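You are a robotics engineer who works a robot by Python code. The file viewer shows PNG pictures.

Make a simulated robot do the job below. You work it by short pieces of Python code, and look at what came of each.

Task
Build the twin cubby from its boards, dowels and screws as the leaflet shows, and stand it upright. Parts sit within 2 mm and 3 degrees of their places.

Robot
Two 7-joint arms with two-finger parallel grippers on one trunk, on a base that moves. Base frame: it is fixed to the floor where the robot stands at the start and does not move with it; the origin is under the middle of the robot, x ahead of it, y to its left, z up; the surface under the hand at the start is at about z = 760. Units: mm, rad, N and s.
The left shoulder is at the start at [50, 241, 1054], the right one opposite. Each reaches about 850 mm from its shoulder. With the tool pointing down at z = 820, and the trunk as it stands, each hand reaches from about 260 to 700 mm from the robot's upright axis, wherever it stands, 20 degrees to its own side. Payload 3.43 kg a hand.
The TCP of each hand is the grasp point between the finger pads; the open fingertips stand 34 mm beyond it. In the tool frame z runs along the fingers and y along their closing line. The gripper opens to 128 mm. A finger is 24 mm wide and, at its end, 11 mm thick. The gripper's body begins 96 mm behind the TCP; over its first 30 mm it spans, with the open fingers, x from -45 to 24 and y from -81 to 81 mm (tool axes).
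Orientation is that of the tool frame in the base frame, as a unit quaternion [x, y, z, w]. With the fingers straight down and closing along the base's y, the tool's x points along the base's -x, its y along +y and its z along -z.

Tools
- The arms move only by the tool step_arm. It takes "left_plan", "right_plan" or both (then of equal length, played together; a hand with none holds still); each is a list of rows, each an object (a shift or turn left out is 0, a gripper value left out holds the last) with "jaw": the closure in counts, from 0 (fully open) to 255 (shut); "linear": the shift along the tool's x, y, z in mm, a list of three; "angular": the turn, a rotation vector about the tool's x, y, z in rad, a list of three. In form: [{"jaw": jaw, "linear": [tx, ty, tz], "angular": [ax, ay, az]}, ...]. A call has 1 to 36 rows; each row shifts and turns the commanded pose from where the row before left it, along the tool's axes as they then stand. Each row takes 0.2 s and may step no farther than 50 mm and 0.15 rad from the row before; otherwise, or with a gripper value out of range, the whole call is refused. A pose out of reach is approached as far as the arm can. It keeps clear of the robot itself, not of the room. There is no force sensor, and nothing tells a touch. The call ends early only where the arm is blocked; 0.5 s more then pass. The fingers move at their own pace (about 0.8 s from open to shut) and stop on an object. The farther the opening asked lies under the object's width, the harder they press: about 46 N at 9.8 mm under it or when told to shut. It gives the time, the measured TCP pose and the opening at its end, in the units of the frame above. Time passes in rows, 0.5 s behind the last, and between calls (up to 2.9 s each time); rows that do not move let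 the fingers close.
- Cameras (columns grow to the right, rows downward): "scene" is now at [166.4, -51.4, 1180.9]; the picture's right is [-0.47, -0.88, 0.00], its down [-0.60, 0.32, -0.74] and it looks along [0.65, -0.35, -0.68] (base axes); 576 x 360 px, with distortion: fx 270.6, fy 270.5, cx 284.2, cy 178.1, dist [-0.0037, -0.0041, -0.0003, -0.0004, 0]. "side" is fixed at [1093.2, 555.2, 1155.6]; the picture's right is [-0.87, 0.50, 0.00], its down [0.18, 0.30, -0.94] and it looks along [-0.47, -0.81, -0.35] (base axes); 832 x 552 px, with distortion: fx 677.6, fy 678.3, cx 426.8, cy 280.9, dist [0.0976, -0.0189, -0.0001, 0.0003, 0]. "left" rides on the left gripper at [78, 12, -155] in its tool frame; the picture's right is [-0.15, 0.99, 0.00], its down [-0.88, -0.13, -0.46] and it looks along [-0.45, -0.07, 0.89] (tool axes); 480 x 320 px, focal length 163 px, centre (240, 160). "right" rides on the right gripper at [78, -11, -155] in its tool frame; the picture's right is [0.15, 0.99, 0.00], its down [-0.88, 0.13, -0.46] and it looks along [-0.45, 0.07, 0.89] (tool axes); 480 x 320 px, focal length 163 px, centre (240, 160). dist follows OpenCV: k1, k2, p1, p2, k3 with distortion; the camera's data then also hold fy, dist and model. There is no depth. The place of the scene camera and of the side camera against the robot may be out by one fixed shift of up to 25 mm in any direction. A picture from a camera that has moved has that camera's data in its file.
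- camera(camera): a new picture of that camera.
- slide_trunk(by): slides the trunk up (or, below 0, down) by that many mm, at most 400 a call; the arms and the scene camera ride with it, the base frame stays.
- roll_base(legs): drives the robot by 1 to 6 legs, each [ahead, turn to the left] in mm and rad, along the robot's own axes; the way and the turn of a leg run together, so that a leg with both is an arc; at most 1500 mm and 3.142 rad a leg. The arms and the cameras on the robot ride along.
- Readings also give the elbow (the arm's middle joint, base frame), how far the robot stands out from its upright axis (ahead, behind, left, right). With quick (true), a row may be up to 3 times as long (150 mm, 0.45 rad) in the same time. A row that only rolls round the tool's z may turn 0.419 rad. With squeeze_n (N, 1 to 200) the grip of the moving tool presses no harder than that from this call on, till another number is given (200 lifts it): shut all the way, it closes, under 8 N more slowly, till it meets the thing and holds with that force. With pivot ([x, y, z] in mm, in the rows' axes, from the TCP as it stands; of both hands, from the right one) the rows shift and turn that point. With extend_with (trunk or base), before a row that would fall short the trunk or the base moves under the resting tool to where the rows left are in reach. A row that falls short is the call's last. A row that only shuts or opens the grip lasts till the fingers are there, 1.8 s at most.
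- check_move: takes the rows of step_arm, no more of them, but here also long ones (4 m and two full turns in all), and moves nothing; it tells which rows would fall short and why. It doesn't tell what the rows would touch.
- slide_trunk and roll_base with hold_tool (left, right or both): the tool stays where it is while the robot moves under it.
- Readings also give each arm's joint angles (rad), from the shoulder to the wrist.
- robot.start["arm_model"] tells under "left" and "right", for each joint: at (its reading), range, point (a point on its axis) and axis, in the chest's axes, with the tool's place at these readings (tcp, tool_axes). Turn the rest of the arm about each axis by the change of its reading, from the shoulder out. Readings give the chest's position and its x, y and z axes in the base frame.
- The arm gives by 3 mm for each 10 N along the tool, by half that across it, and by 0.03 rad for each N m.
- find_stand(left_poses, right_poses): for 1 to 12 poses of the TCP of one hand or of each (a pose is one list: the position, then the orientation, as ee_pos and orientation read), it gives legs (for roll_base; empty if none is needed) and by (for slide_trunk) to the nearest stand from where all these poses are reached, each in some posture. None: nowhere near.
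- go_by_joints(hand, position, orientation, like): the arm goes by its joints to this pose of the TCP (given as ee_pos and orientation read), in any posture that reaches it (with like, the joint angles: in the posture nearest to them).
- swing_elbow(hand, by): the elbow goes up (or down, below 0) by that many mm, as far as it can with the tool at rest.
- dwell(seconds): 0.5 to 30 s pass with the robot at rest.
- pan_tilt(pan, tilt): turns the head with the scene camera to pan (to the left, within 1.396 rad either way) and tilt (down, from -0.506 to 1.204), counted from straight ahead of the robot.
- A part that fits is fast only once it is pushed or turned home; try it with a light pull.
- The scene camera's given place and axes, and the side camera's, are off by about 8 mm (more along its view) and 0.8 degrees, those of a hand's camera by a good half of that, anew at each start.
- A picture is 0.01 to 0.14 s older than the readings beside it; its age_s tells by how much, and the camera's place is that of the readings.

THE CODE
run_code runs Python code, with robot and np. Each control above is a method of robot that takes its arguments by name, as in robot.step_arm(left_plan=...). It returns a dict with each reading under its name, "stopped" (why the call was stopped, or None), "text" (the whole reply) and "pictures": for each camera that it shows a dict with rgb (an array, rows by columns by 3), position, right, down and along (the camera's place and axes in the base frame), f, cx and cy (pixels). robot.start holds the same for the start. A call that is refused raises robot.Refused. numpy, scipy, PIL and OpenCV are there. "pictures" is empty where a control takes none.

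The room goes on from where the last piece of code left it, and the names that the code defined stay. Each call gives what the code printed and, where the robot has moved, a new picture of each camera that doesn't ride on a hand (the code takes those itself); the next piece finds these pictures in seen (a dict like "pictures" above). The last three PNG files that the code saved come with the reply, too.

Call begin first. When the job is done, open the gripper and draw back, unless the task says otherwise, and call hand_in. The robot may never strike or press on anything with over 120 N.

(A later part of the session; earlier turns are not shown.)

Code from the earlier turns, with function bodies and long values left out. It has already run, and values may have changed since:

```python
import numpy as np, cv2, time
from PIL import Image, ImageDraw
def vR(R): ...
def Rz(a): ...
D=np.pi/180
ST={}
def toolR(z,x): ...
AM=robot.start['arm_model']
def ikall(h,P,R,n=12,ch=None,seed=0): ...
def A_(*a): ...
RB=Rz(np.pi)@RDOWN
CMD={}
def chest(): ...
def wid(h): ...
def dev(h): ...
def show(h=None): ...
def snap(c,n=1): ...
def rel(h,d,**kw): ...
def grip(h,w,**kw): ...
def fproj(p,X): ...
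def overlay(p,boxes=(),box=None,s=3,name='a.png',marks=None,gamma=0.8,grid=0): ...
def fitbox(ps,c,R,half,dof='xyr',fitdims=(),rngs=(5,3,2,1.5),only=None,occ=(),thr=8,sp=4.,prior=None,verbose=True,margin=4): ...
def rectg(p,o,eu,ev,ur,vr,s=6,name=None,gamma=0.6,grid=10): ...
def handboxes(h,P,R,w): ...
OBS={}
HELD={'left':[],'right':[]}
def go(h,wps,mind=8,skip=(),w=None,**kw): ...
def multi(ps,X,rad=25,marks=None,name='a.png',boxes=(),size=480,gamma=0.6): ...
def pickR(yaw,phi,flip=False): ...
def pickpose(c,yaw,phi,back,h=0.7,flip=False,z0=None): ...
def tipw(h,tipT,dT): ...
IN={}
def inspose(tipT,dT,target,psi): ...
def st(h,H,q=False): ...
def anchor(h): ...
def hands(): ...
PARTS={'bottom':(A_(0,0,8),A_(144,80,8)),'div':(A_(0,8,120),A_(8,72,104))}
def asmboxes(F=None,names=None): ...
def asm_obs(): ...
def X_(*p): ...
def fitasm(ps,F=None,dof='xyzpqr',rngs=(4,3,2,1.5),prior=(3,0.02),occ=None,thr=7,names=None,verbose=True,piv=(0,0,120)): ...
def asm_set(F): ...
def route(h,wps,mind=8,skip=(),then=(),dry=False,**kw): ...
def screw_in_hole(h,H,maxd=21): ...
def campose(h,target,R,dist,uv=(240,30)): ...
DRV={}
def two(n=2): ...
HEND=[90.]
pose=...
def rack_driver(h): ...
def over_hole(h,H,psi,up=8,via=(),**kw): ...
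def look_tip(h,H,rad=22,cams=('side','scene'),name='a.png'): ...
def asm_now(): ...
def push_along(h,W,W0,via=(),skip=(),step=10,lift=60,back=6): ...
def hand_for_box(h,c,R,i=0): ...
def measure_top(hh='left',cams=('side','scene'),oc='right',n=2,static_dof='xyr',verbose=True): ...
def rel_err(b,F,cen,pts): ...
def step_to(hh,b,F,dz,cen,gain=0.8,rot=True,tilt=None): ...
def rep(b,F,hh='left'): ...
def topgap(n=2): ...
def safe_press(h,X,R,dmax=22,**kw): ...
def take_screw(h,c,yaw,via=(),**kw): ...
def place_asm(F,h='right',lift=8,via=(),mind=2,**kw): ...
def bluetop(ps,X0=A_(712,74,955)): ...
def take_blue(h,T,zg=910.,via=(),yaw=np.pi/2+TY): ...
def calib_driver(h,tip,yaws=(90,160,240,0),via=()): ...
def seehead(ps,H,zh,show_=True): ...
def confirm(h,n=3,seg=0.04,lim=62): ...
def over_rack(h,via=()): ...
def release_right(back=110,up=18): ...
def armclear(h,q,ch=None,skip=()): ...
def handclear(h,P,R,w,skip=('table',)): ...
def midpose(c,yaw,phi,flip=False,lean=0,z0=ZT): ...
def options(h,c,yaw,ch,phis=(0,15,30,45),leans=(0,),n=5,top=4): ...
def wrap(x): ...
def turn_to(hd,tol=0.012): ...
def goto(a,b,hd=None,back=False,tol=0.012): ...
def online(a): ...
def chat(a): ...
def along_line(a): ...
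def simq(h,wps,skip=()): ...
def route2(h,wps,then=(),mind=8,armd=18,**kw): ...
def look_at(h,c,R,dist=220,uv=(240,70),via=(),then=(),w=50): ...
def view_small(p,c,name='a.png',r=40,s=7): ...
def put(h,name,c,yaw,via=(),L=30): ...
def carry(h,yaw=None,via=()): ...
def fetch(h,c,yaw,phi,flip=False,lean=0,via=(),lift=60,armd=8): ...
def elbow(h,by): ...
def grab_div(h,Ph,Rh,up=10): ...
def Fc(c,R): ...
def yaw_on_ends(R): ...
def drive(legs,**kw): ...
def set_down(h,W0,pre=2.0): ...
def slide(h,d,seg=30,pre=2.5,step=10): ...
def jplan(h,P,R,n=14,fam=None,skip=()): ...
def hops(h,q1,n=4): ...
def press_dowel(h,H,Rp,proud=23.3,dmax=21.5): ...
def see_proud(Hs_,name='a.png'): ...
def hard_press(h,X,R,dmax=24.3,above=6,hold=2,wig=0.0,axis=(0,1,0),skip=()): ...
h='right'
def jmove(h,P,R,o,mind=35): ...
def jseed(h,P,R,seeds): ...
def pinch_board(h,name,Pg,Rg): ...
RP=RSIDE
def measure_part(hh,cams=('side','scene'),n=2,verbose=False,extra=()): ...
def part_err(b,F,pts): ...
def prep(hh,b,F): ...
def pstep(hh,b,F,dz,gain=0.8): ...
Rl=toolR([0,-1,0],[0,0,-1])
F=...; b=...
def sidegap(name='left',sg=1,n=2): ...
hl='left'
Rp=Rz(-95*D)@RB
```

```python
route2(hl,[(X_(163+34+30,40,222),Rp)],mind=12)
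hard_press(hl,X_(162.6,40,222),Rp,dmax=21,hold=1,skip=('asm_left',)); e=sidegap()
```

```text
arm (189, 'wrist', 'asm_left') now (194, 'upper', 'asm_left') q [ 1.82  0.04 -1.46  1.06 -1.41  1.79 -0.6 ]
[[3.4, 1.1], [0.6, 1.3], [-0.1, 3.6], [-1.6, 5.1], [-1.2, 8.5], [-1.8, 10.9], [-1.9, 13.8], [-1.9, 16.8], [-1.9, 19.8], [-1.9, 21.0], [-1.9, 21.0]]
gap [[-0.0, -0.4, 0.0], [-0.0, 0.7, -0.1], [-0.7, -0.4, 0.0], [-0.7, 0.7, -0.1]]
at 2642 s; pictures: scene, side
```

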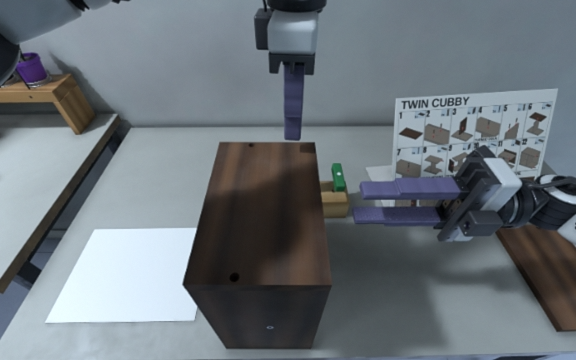

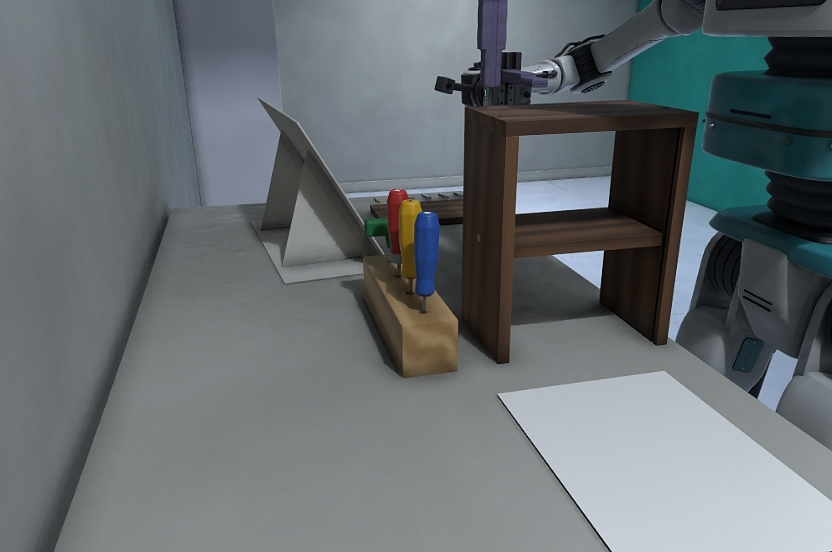

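```python
PARTS['left']=(A_(152,0,120),A_(8,80,120)); asm_obs()
route2('left',[(CMD['left'][0]+[0,0,15],None),(A_(430,330,1140),Rz(-70*D)@RB)])
h='right'; anchor(h); route2(h,[(A_(450,-330,1000),None)]); show(h)
P,R=pickpose(A_(405,-795,0),-81*D,50*D,15,flip=True)
for q,e,m,el in ikall(h,P,R,n=16): print(q.round(2),round(m,2),el.round(0))
print('via Cartesian',route(h,[(A_(480,-420,950),Rz(30*D)@RB),(P+[0,0,70],R)],then=[(P,R)],dry=True) is not None)
for Hh in((160,-25,8),(160,-25,232)):
  for psi in(85,100):
    P2,R2=inspose(A_(-16.7,0,61.4),A_(-.64,0,.77),X_(*Hh),psi*D); print(Hh,psi)
    for q,e,m,el in ikall(h,P2,R2,n=8)[:3]: print('  ',q.round(2),round(m,2),el.round(0))
```

```text
arm (195, 'upper', 'asm_left') now (260, 'upper', 'asm_left') q [ 1.91  1.32 -1.4   2.1  -1.22  1.95 -0.35]
arm (175, 'wrist', 'S2') now (173, 'wrist', 'S2') q [ 0.23  1.24 -0.57  1.33 -0.28  1.64 -0.39]
right p [ 449.6 -334.6  998.9] x [1.   0.01 0.  ] z [-0.01  1.   -0.  ] w 43.7 q [ 0.23  1.24 -0.57  1.33 -0.28  1.64 -0.39] elb [ 176. -533. 1115.] dev [0. 0. 0.] [0. 0. 0.]mrad
[-0.11  1.33 -0.54  1.37  0.32 -0.98  2.01] 0.99 [ 144. -541. 1135.]
[ 0.84  1.42 -1.74  1.37  0.42 -0.91  2.25] 0.75 [ 184. -547. 1175.]
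[ 0.07  0.33  0.8   1.37 -0.36 -0.95  0.73] 0.74 [ 172. -358.  935.]
[ 0.52  0.1   1.36  1.37 -0.57 -0.71  0.11] 0.5 [ 295. -293.  957.]
[ 0.79  0.08  1.67  1.37 -0.59 -0.56 -0.28] 0.48 [ 355. -289. 1003.]
[ 1.22  0.25  2.2   1.37 -0.22 -0.35 -1.32] 0.37 [ 413. -337. 1109.]
[ 0.59  1.42 -1.44  1.37 -2.74  0.92 -0.94] 0.13 [ 175. -546. 1168.]
[ 0.12  0.29  0.87  1.37  2.74  0.93 -2.49] 0.12 [ 187. -346.  932.]
[-0.03  1.35 -0.67  1.37 -2.81  0.97 -1.09] 0.06 [ 150. -543. 1142.]
via Cartesian True
(160, -25, 8) 85
   [ 2.5   0.56 -2.15  2.35 -0.85  0.4  -0.18] 0.16 [ 310. -394. 1432.]
   [ 1.52  0.64 -1.18  2.35 -1.51  1.18  0.25] 0.16 [ 397. -416. 1215.]
   [-0.8   2.52  1.14  2.35 -1.07  0.52  0.01] 0.05 [ 331. -411. 1399.]
(160, -25, 8) 100
   [ 2.23  0.62 -1.97  2.2  -0.76  0.66 -0.57] 0.31 [ 349. -410. 1377.]
   [ 1.48  0.62 -1.17  2.2  -1.31  1.21 -0.17] 0.31 [ 400. -411. 1205.]
   [-0.85  2.54  1.11  2.2  -0.68  0.63 -0.63] 0.03 [ 343. -405. 1390.]
(160, -25, 232) 85
   [ 1.53  0.45 -1.25  1.48 -1.32  1.25 -0.48] 0.76 [ 426. -363. 1216.]
   [ 1.98  0.44 -1.92  1.48 -0.74  0.88 -0.72] 0.65 [ 405. -361. 1331.]
   [ 1.9   0.46 -1.79  1.48  2.27 -0.94  2.49] 0.51 [ 410. -367. 1309.]
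(160, -25, 232) 100
   [ 1.88  0.35 -1.83  1.23 -0.65  1.14 -1.07] 0.73 [ 423. -334. 1308.]
   [ 1.68  0.37 -1.48  1.23  2.17 -1.29  2.22] 0.69 [ 433. -339. 1256.]
   [ 1.58  0.35 -1.31  1.23 -1.12  1.37 -0.88] 0.63 [ 436. -334. 1229.]
at 2646 s; pictures: scene, side
```

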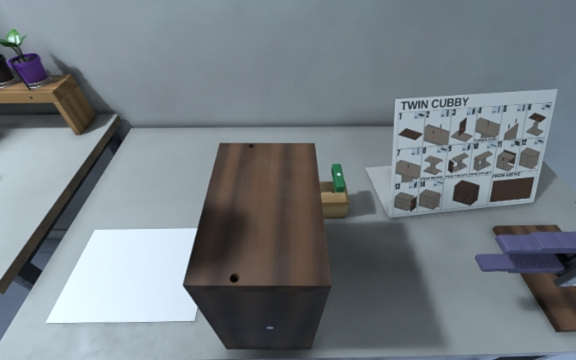

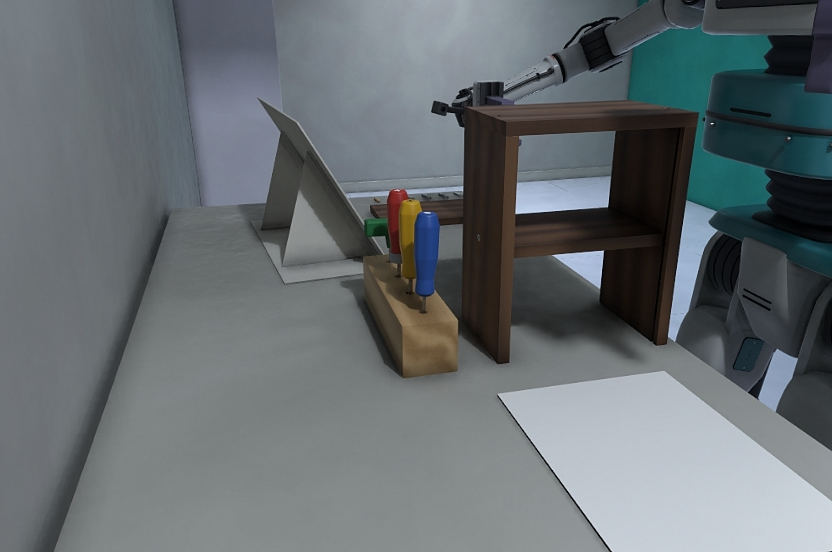

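```python
Rl=pickR(-81*D,25*D,flip=True); grip(h,90); Pl=campose(h,A_(432,-795,763.5),Rl,215,uv=(240,60)); anchor(h)
route2(h,[(A_(480,-420,950),Rz(30*D)@RB),(A_(440,-650,900),pickR(-81*D,15*D,True)),(Pl,Rl)],then=[(P+[0,0,70],R),(P,R)],mind=12)
p=snap(h,4); rectg(p,A_(470,-795,763.5),(1,0,0),(0,1,0),(-85,85),(-35,35),s=8,gamma=0.8,grid=10,name='a.png'); pst=p
```

```text
arm (85, 'wrist', 'S2') now (206, 'wrist', 's4') q [ 0.9   1.1  -0.74  0.35 -2.13  1.02 -2.48]
at 2653 s; pictures: scene, side, a.png
```

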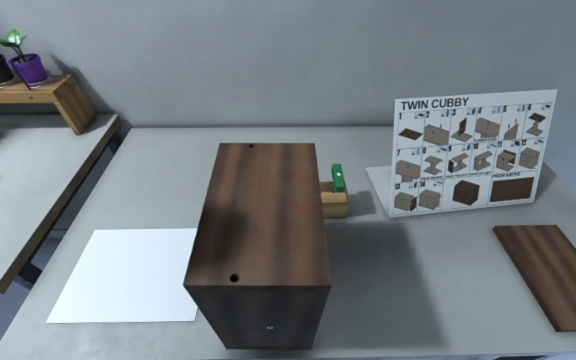

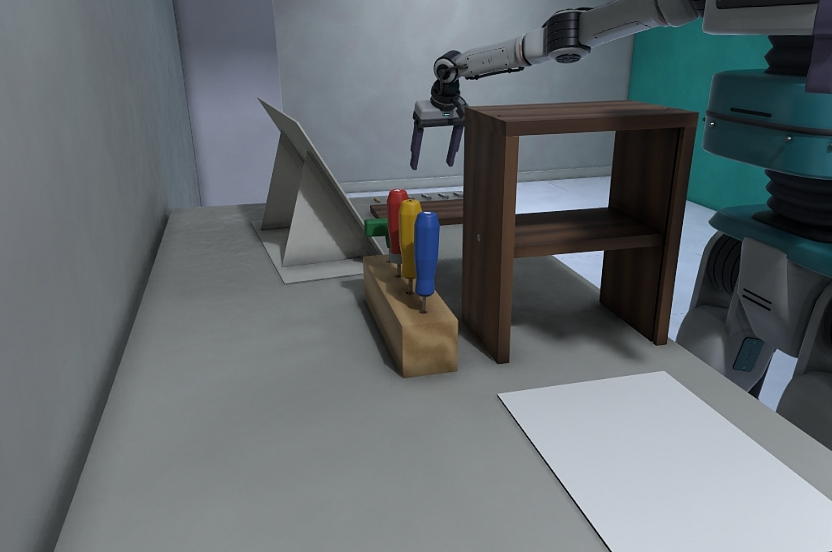

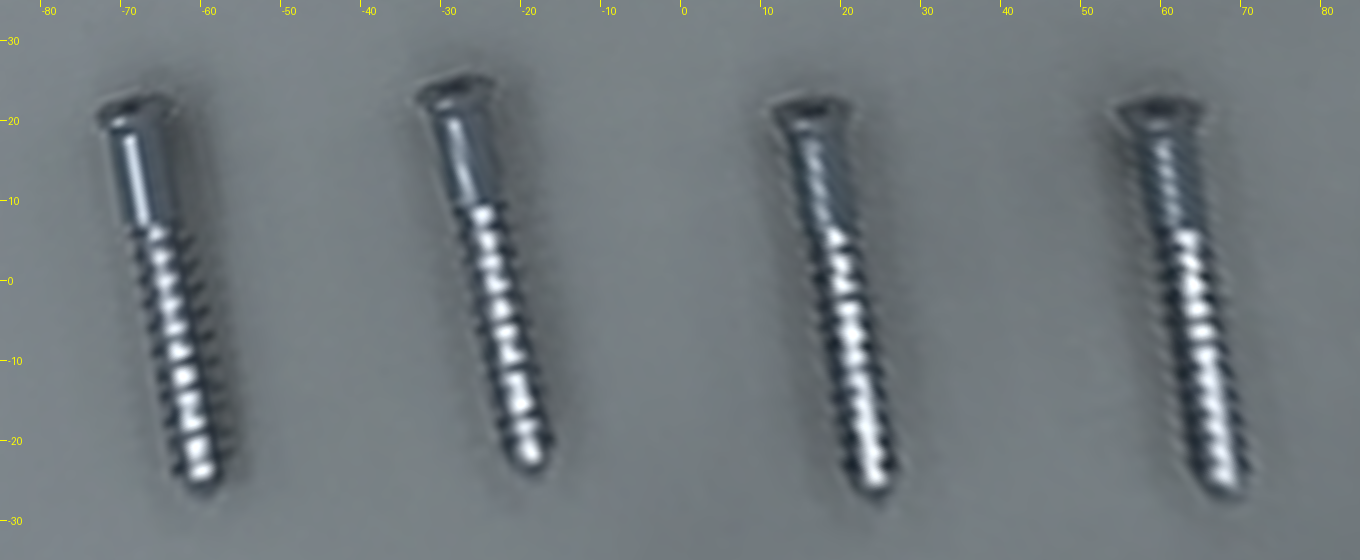

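```python
import time
show()
ps=two(2); pr=snap('right',2)
overlay(ps[0],asmboxes(),s=1.5,name='a.png'); overlay(ps[1],asmboxes(),s=2,name='b.png'); overlay(pr,s=2.5,name='c.png')
print(list(OBS.keys()))
```

```text
left p [ 429.9  334.3 1139. ] x [ 0.35 -0.94  0.  ] z [ 0. -0. -1.] w 0.1 q [ 1.91  1.31 -1.4   2.1  -1.23  1.95 -0.35] elb [ 236.  533. 1257.] dev [ 1.   0.1 -0.5] [-0.  0. 10.]mrad
right p [ 457.5 -844.3  860. ] x [-0.15  0.9  -0.42] z [ 0.06 -0.41 -0.91] w 90.2 q [ 0.9   1.1  -0.74  0.35 -2.13  1.02 -2.48] elb [ 266. -514. 1138.] dev [0. 0. 0.] [0. 0. 0.]mrad
t 2652.9 base [91.64  3.45 -0.01] chestz 1221.3 stopped None
['table', 'wall', 'rack', 'yellow', 'red', 'green', 'leaflet', 'leafstand', 'S2', 'BACK', 'bench', 'blue', 'leafbase', 'd8', 's6', 's5', 's4', 'd7', 's3', 'asm_bottom', 'asm_div', 'asm_top', 'asm_left']
at 2653 s; pictures: a.png, b.png, c.png
```

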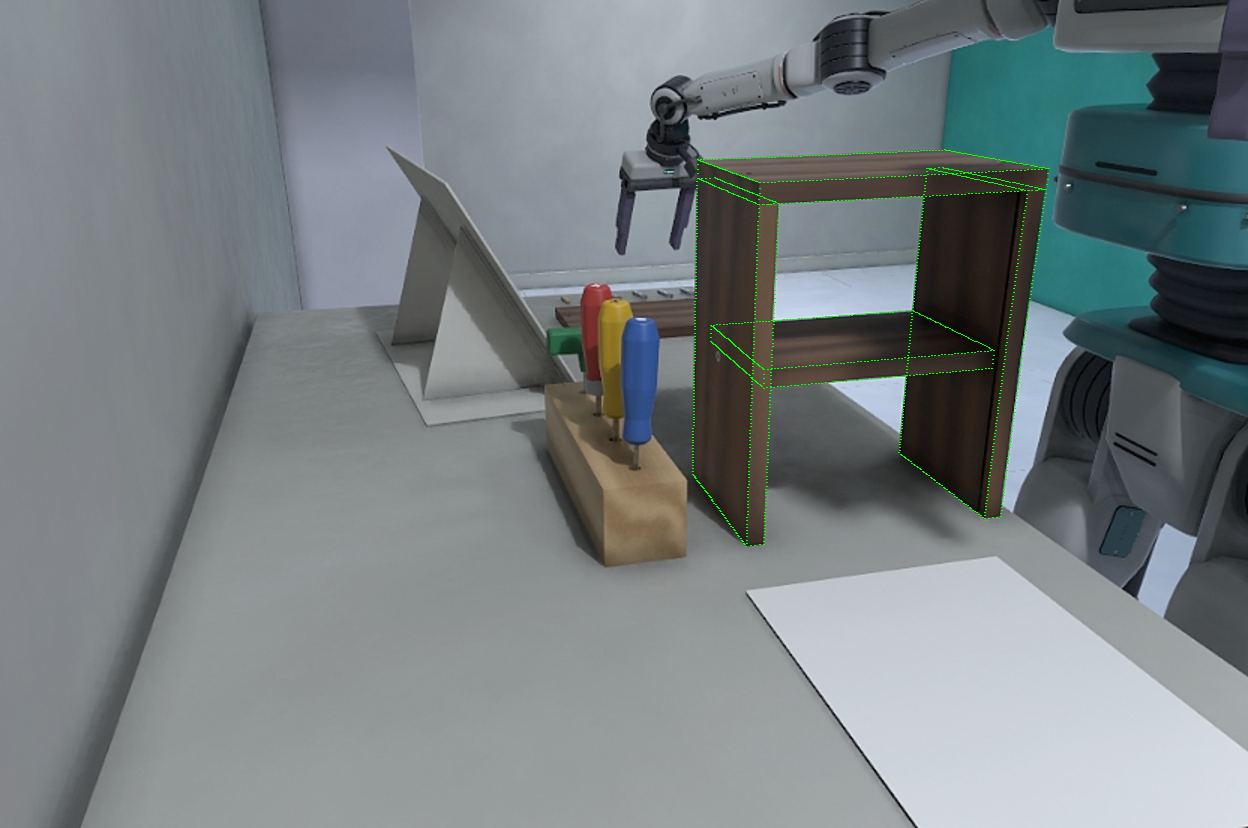

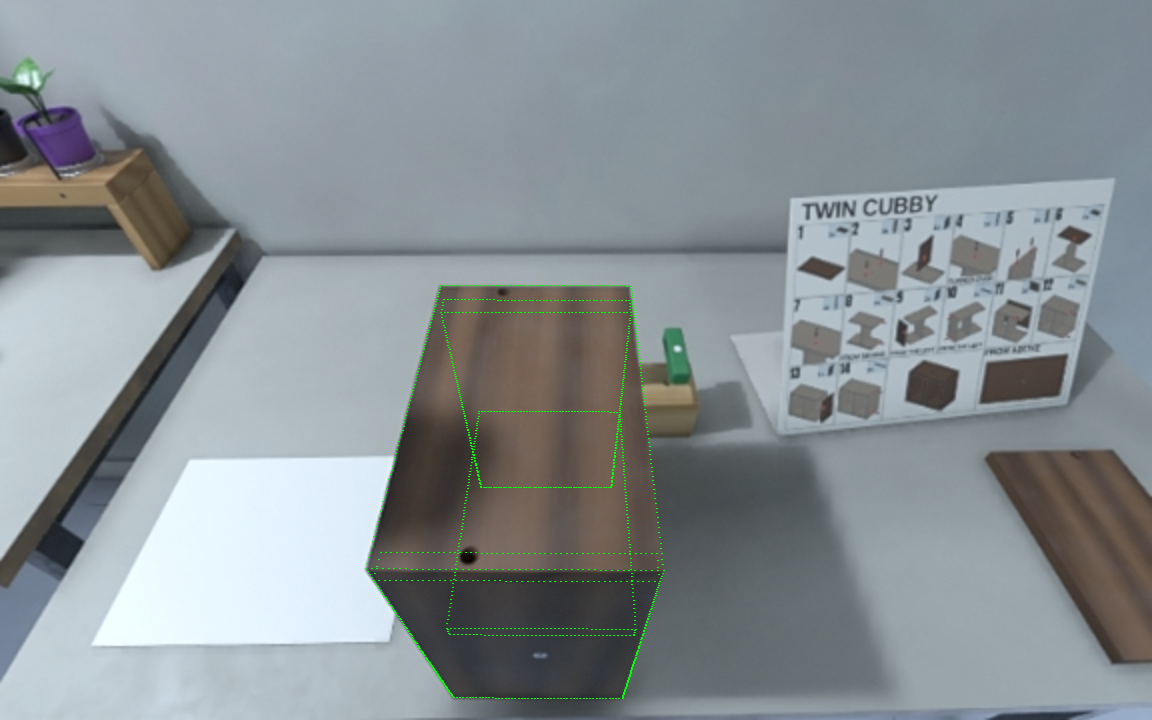

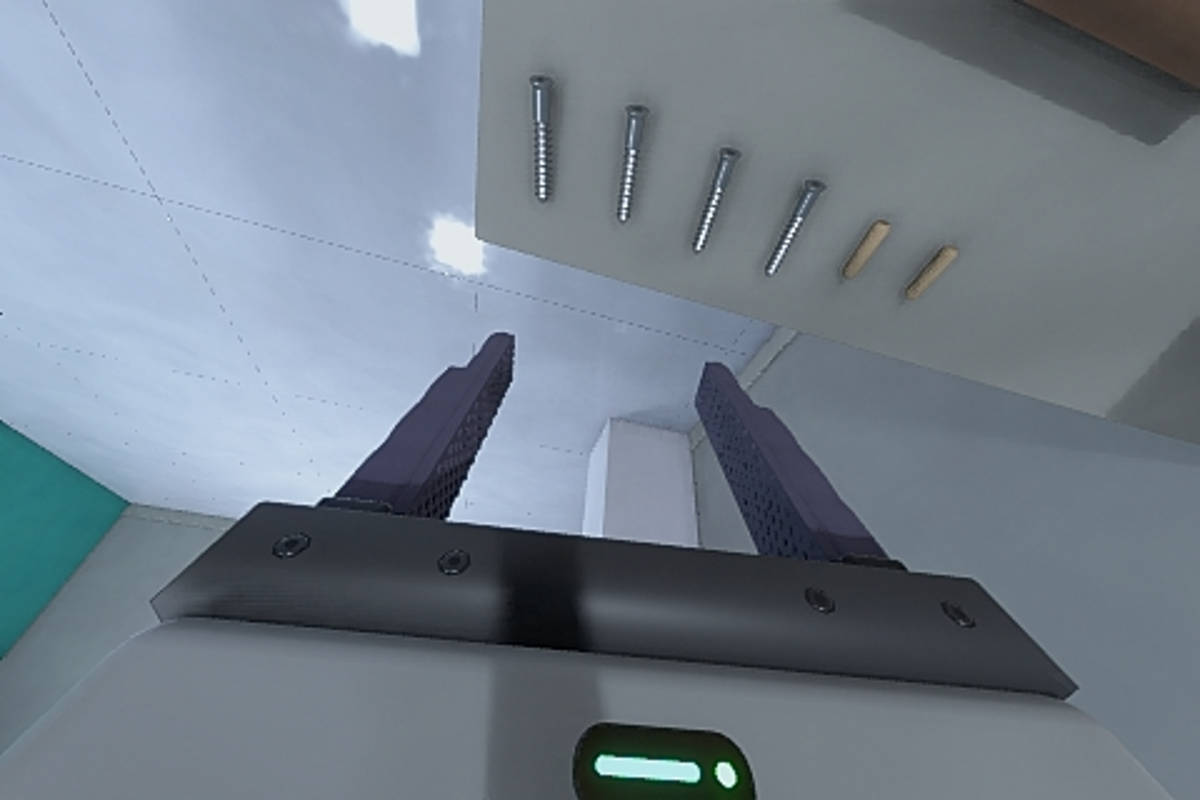

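```python
print({k:v for k,v in ST.items() if 'trunk' in k or 'stands' in k or 'head' in k})
p=ps[0]; print(p['position'])
for H in (X_(160,-25,8),X_(160,-25,232)):
    print(H.round(1),[fproj(p,A_(H[0],H[1],z)).round(0) for z in (1063,1094,1147,1177,1186,1200)])
print(HEND, DRV)
print(ps[1]['position'], chest())
print(np.array(AM['left']['range']))
```

```text
{'trunk travel left (down, up)': [-392.0, 9.0], 'robot x, y, heading': [89.0, -22.1, -0.289], 'stands out': [437.0, 280.0, 600.0, 874.0], 'head pan, tilt': [0.002, 0.799]}
[ 894.63  834.7  1164.64]
[ 387.1   47.4 1063.5] [array([666., 108.]), array([669.,  82.]), array([676.,  35.]), array([680.,   8.]), array([681.,  -0.]), array([683., -14.])]
[ 611.1   46.5 1063.5] [array([496., 116.]), array([497.,  88.]), array([499.,  40.]), array([500.,  11.]), array([500.,   2.]), array([501., -12.])]
[86.28650438785553] {'left': (array([ -1.27,  -0.1 , 145.  ]), array([ 0.  , -0.01,  1.  ]))}
[ 262.28   -6.82 1352.8 ] (array([  91.17,   -1.06, 1221.3 ]), array([[ 1.  ,  0.01, -0.  ],
       [-0.01,  1.  , -0.  ],
       [ 0.  ,  0.  ,  1.  ]]))
[[-1.15  2.97]
 [-0.4   2.57]
 [-2.57  2.57]
 [ 0.03  2.51]
 [-2.86  2.86]
 [-2.01  2.01]
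 [-3.    3.  ]]
at 2653 s; pictures: none, as the robot has not moved
```

```python
h='right'; anchor(h); OBS.pop('s3',None)
w=take_screw(h,A_(405.8,-797.5),-80.5*D); show(h)
p=snap('right',2); overlay(p,s=2.5,name='a.png',marks=[tipw(h,*IN[h][:2])[0]])
```

```text
picked w 5.3 5.3 tipT [-16.    0.   63.3] [-0.64 -0.    0.77]
right p [ 397.8 -762.7  827.6] x [-0.11  0.64 -0.76] z [ 0.13 -0.75 -0.65] w 5.3 q [ 0.17  1.5  -0.93  1.47 -2.7   0.95 -1.04] elb [ 155. -552. 1188.] dev [-1.1  2.3  0.6] [5. 2. 7.]mrad
at 2666 s; pictures: scene, side, a.png
```

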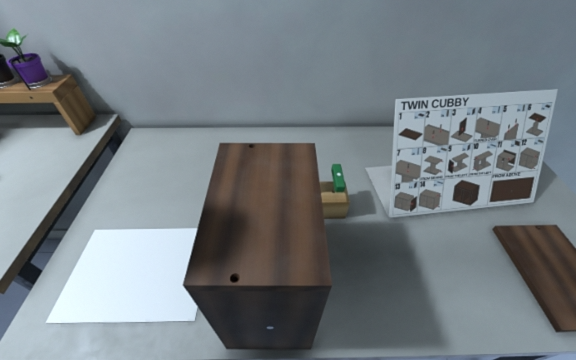

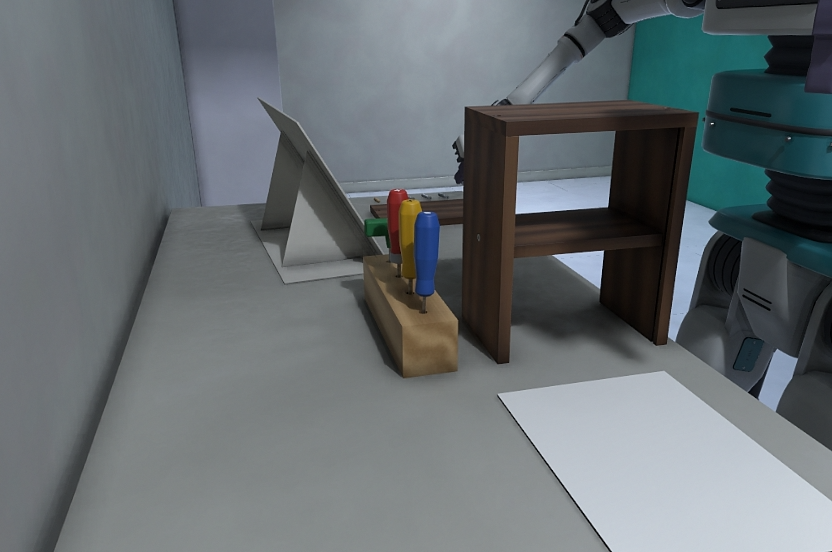

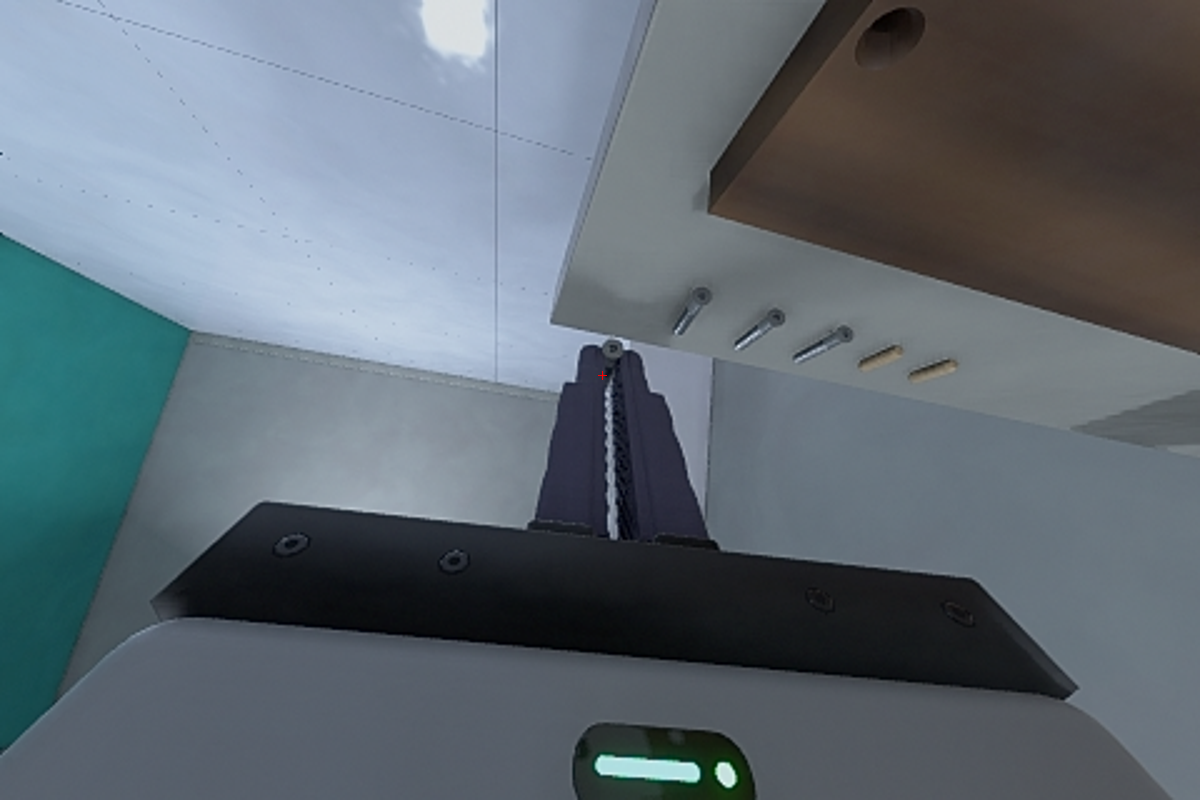

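```python
h='right'; anchor(h)
ps=two(2); F=fitasm(ps,dof='xyr'); asm_set(F); H=X_(160,-25,232); print(H)
tipT,dT,L=IN[h]; HELD[h]=[(tipT-dT*20,toolR(dT,[0,1,0]),A_(4,4,20))]
P,R=inspose(tipT,dT,H,85*D)
route2(h,[(A_(440,-650,900),pickR(-81*D,15*D,True)),(A_(480,-420,950),Rz(30*D)@RB)],then=[(A_(520,-250,1160),R),(P+[0,0,60],R)])
P,R=over_hole(h,H,85*D,via=[(A_(520,-250,1160),R)]); show(h); st(h,H)
ps=look_tip(h,H,rad=32)
```

```text
fitasm n [499, 302] med 0.14 inl 1.00 dx [0.  0.2 0.1]
[ 611.07   46.72 1063.5 ]
arm (191, 'wrist', 'S2') now (287, 'upper', 'asm_left') q [ 0.6   1.27 -0.55  1.89 -1.79  1.71 -0.05]
right p [ 608.6   18.7 1129.9] x [0.07 0.77 0.64] z [ 0.06  0.63 -0.77] w 5.3 q [ 1.31  0.32 -0.86  1.47 -1.6   1.53 -0.45] elb [ 430. -327. 1155.] dev [0.4 0.1 0. ] [-6. -5.  6.]mrad
tip-H [-0.  -0.2  7.4] dev [0.4 0.1 0. ] [-6. -5.  6.] w 5.3
at 2675 s; pictures: scene, side, a.png
```

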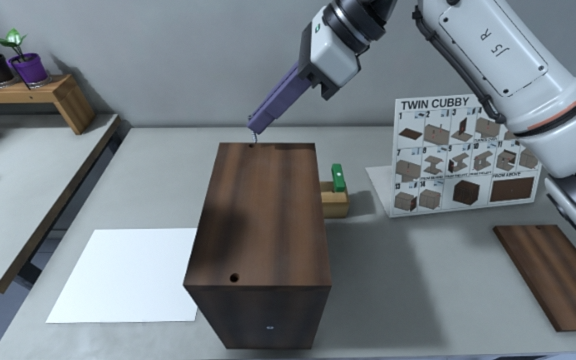

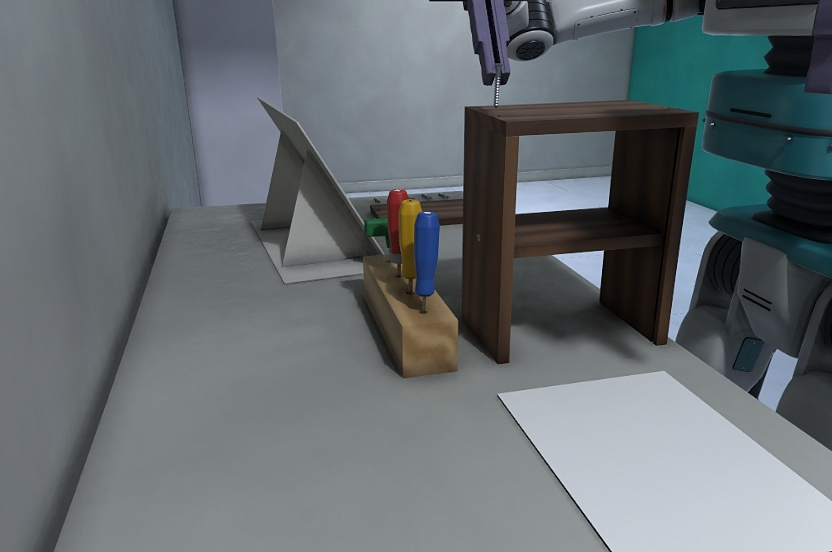

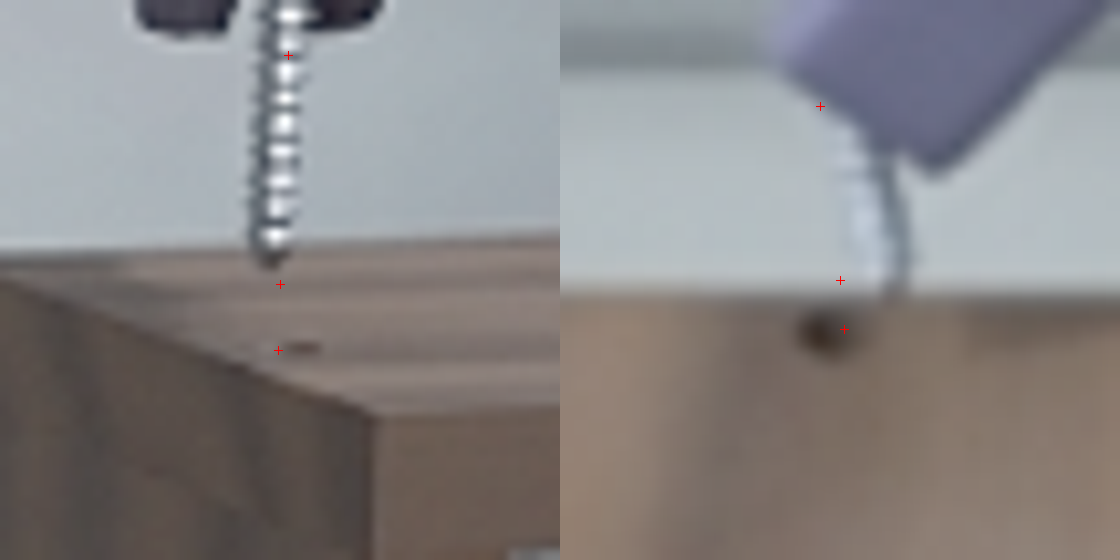

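```python
h='right'
rel(h,(-0.9,7.3,-4),step=4); st(h,H)
ps=[snap('side',3),snap('scene',3),snap('right',3)]
t,d=tipw(h,*IN[h][:2])
multi(ps,t+[0,0,15],45,marks=[H,t,t-d*50,t-d*25],name='a.png',size=600,boxes=handboxes(h,*pose(h),wid(h))[:2])
I=[rectg(ps[1],X_(160,-25,z),(1,0,0),(0,1,0),(-12,12),(-12,12),s=16,gamma=0.7,grid=2) for z in (8,232)]
Image.fromarray(np.hstack(I)).save('b.png')
```

```text
tip-H [-2.4  8.2  4.1] dev [-1.   1.2  0.8] [-7. -3.  7.] w 5.3
at 2676 s; pictures: scene, side, a.png, b.png
```

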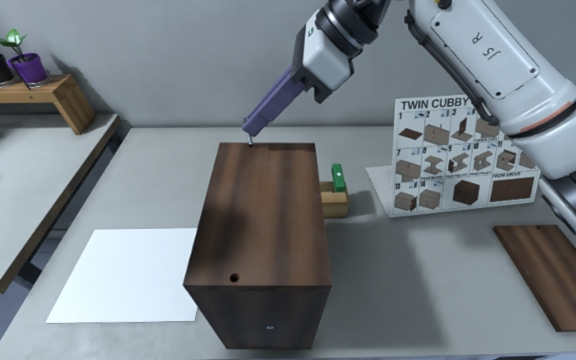

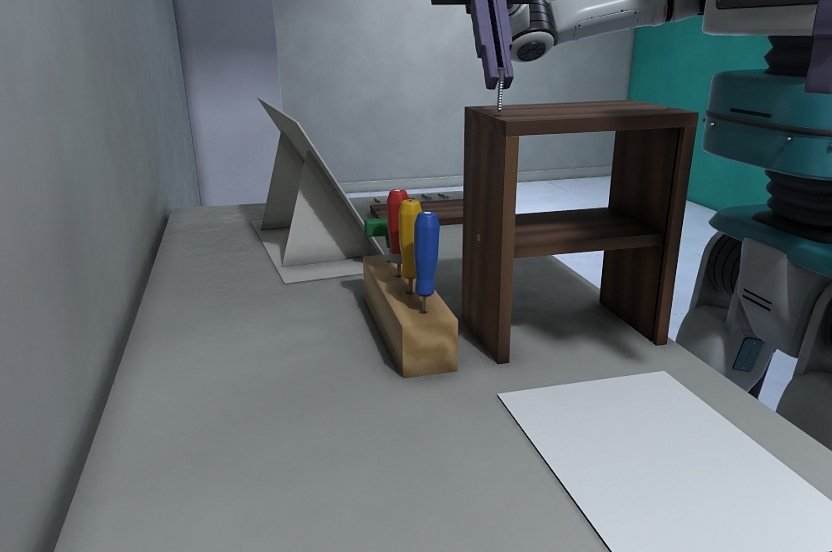

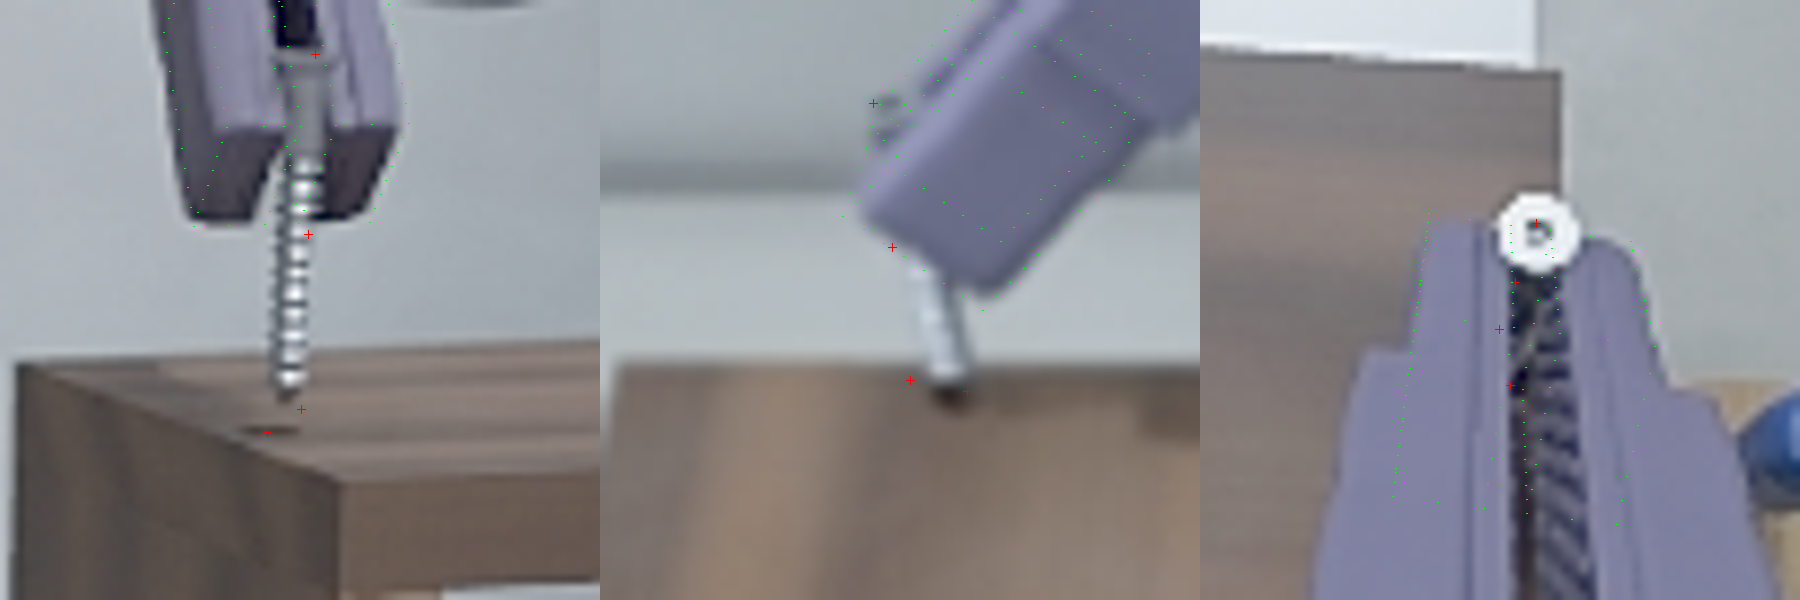

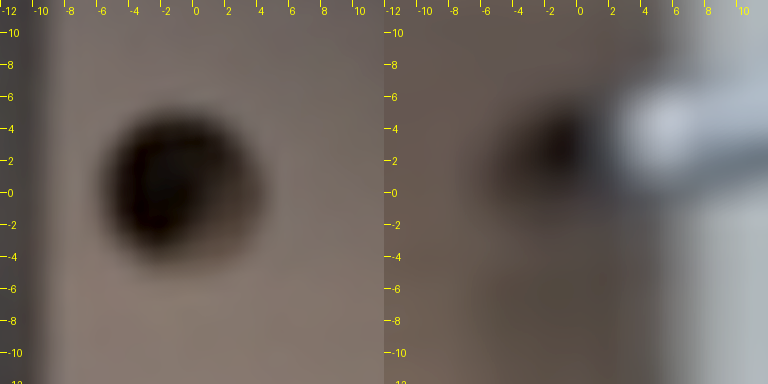

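```python
h='right'; P,R=pose(h); tipT,dT,L=IN[h]; IN[h]=(tipT+R.T@A_(0,-6.5,2),dT,L); HELD[h]=[]
e=st(h,H); rel(h,-e+[0,0,3],step=4); e=st(h,H)
if np.hypot(*e[:2])>0.6: rel(h,-e*[.7,.7,0]); st(h,H)
ps=look_tip(h,H,rad=20)
```

```text
tip-H [-2.4  1.7  6.1] dev [-1.   1.2  0.8] [-7. -3.  7.] w 5.3
tip-H [ 0.9 -0.3  1.6] dev [-0.2  0.9 -0.6] [-6. -5.  6.] w 5.3
tip-H [ 1.1 -1.2  0.7] dev [ 0.6 -0.2 -1.5] [-6. -5.  6.] w 5.3
at 2677 s; pictures: scene, side, a.png
```

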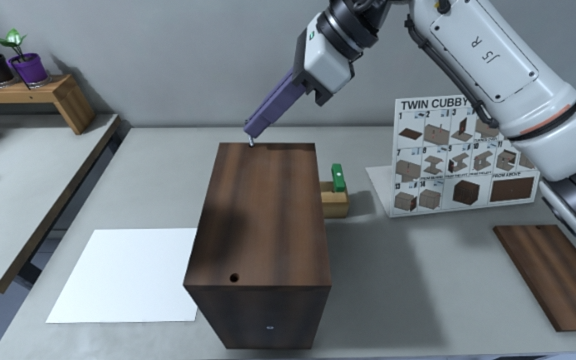

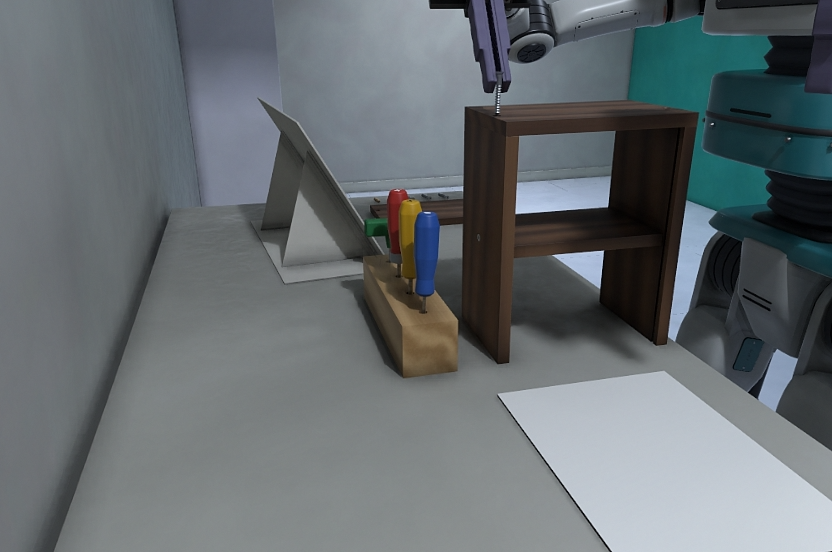

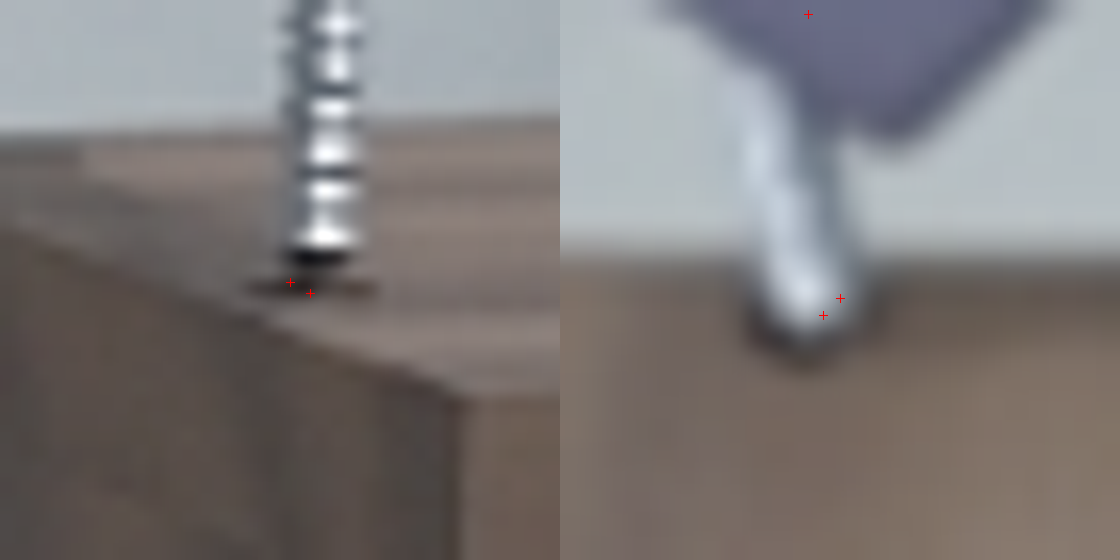

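```python
h='right'; H2=H+A_(1.2,-1.0,-0.8)
e,dz=screw_in_hole(h,H2)
ps=look_tip(h,H,rad=32)
```

```text
[[1.4, -1.9, 1.8, 0.3], [1.1, 0.5, -0.2, 0.5], [0.2, 0.7, -2.8, 0.1], [-0.3, -0.4, -6.3, -1.3], [-0.9, 0.5, -7.4, -0.2], [-0.3, 1.1, -8.1, 1.3], [-0.7, 0.8, -11.2, 0.4], [-0.6, -0.1, -10.5, 3.2]]
at 2683 s; pictures: scene, side, a.png
```

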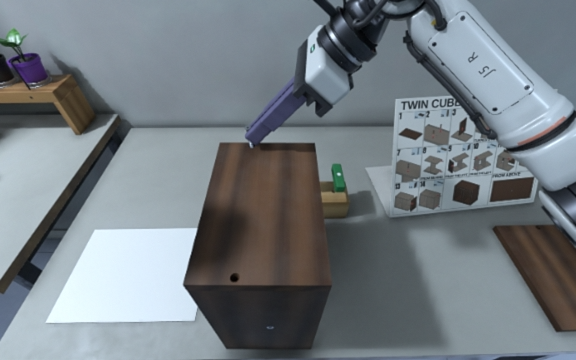

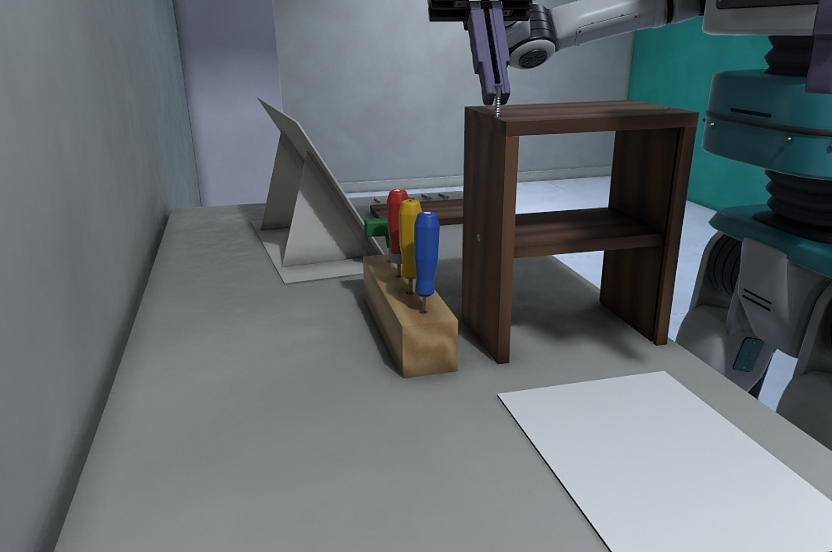

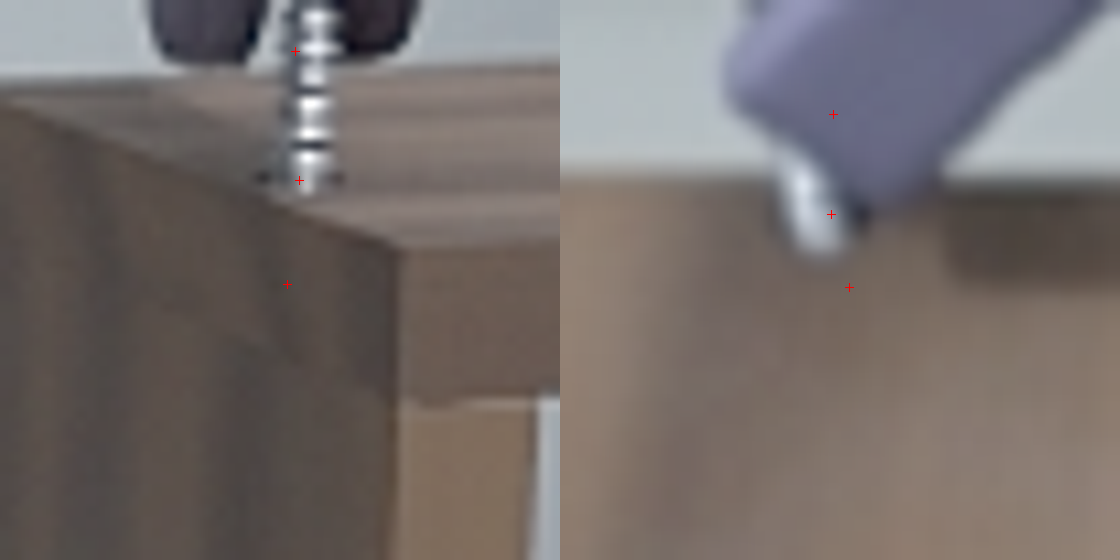

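```python
h='right'; st(h,H)
ps=[snap('side',3),snap('scene',3),snap('right',3)]
t,d=tipw(h,*IN[h][:2])
multi(ps,H+[0,0,15],40,marks=[H,t,t-d*50,t-d*25],name='a.png',size=600,boxes=asmboxes())
F=fitasm(ps[:2],dof='xyzpqr')
```

```text
tip-H [  0.6  -1.1 -11.3] dev [-0.5  0.4  2.3] [ 6. -5.  8.] w 5.3
fitasm n [511, 299] med 0.13 inl 0.99 dx [-0.  -0.1 -0.  -0.   0.1 -0. ]
at 2683 s; pictures: a.png
```

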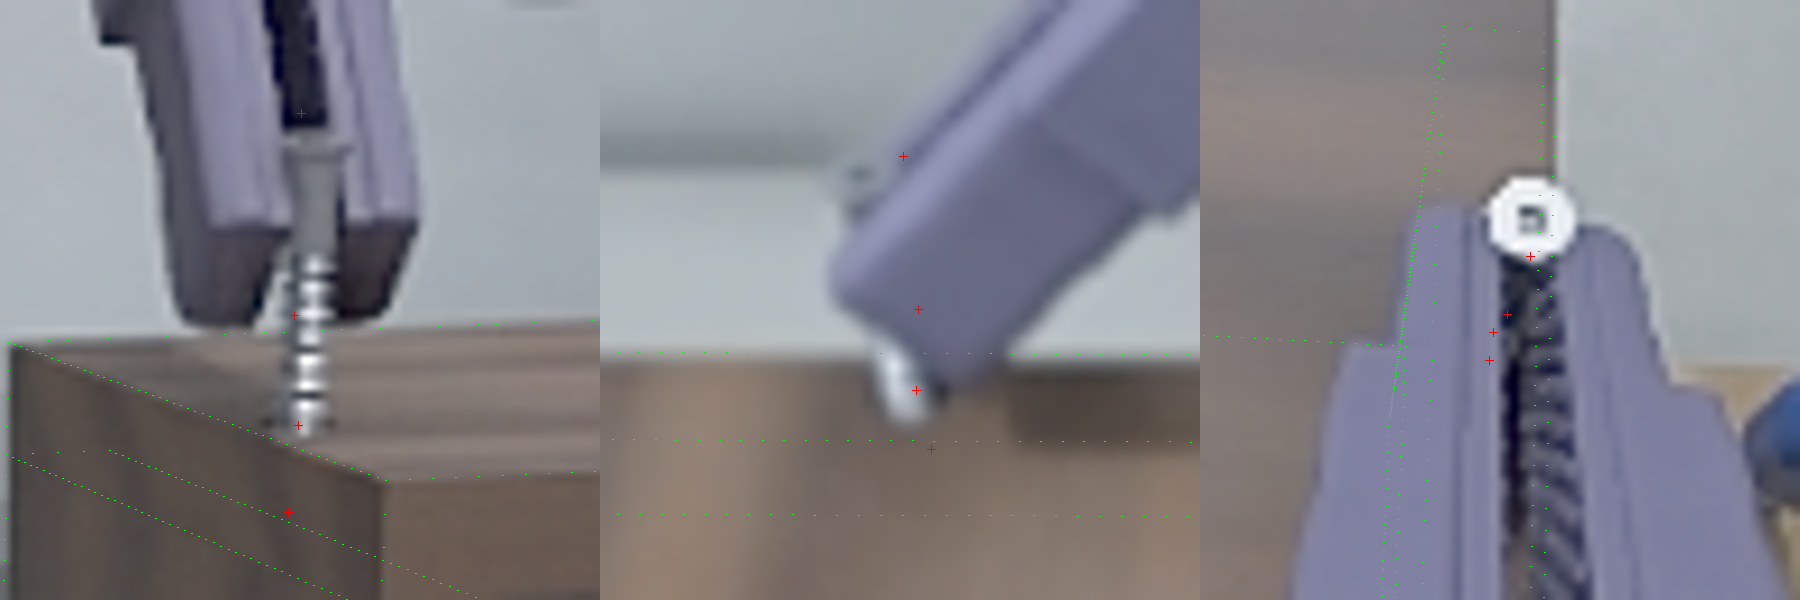

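```python
h='right'; rel(h,(0,-3,1.5),step=2); st(h,H)
for i in range(6):
    rel(h,(0,0,-2.)); e=st(h,H)
    if dev(h)[0][2]>3.2 or e[2]<-20: break
ps=[snap('side',3),snap('scene',3)]
multi(ps,H+[0,0,15],40,marks=[H,H+[0,0,31]],name='a.png',size=600)
```

```text
tip-H [  0.9  -1.4 -11.5] dev [-0.2  2.9  0.5] [ 9. -5. 10.] w 5.3
tip-H [  0.6  -0.9 -13.1] dev [-0.5  3.4  0.9] [11. -7. 10.] w 5.3
tip-H [  1.3  -1.9 -12.9] dev [-0.   2.   2.9] [16. -9.  8.] w 5.3
tip-H [ -0.4  -1.6 -14.2] dev [-1.7  2.2  3.6] [ 18. -10.   9.] w 5.3
at 2685 s; pictures: scene, side, a.png
```

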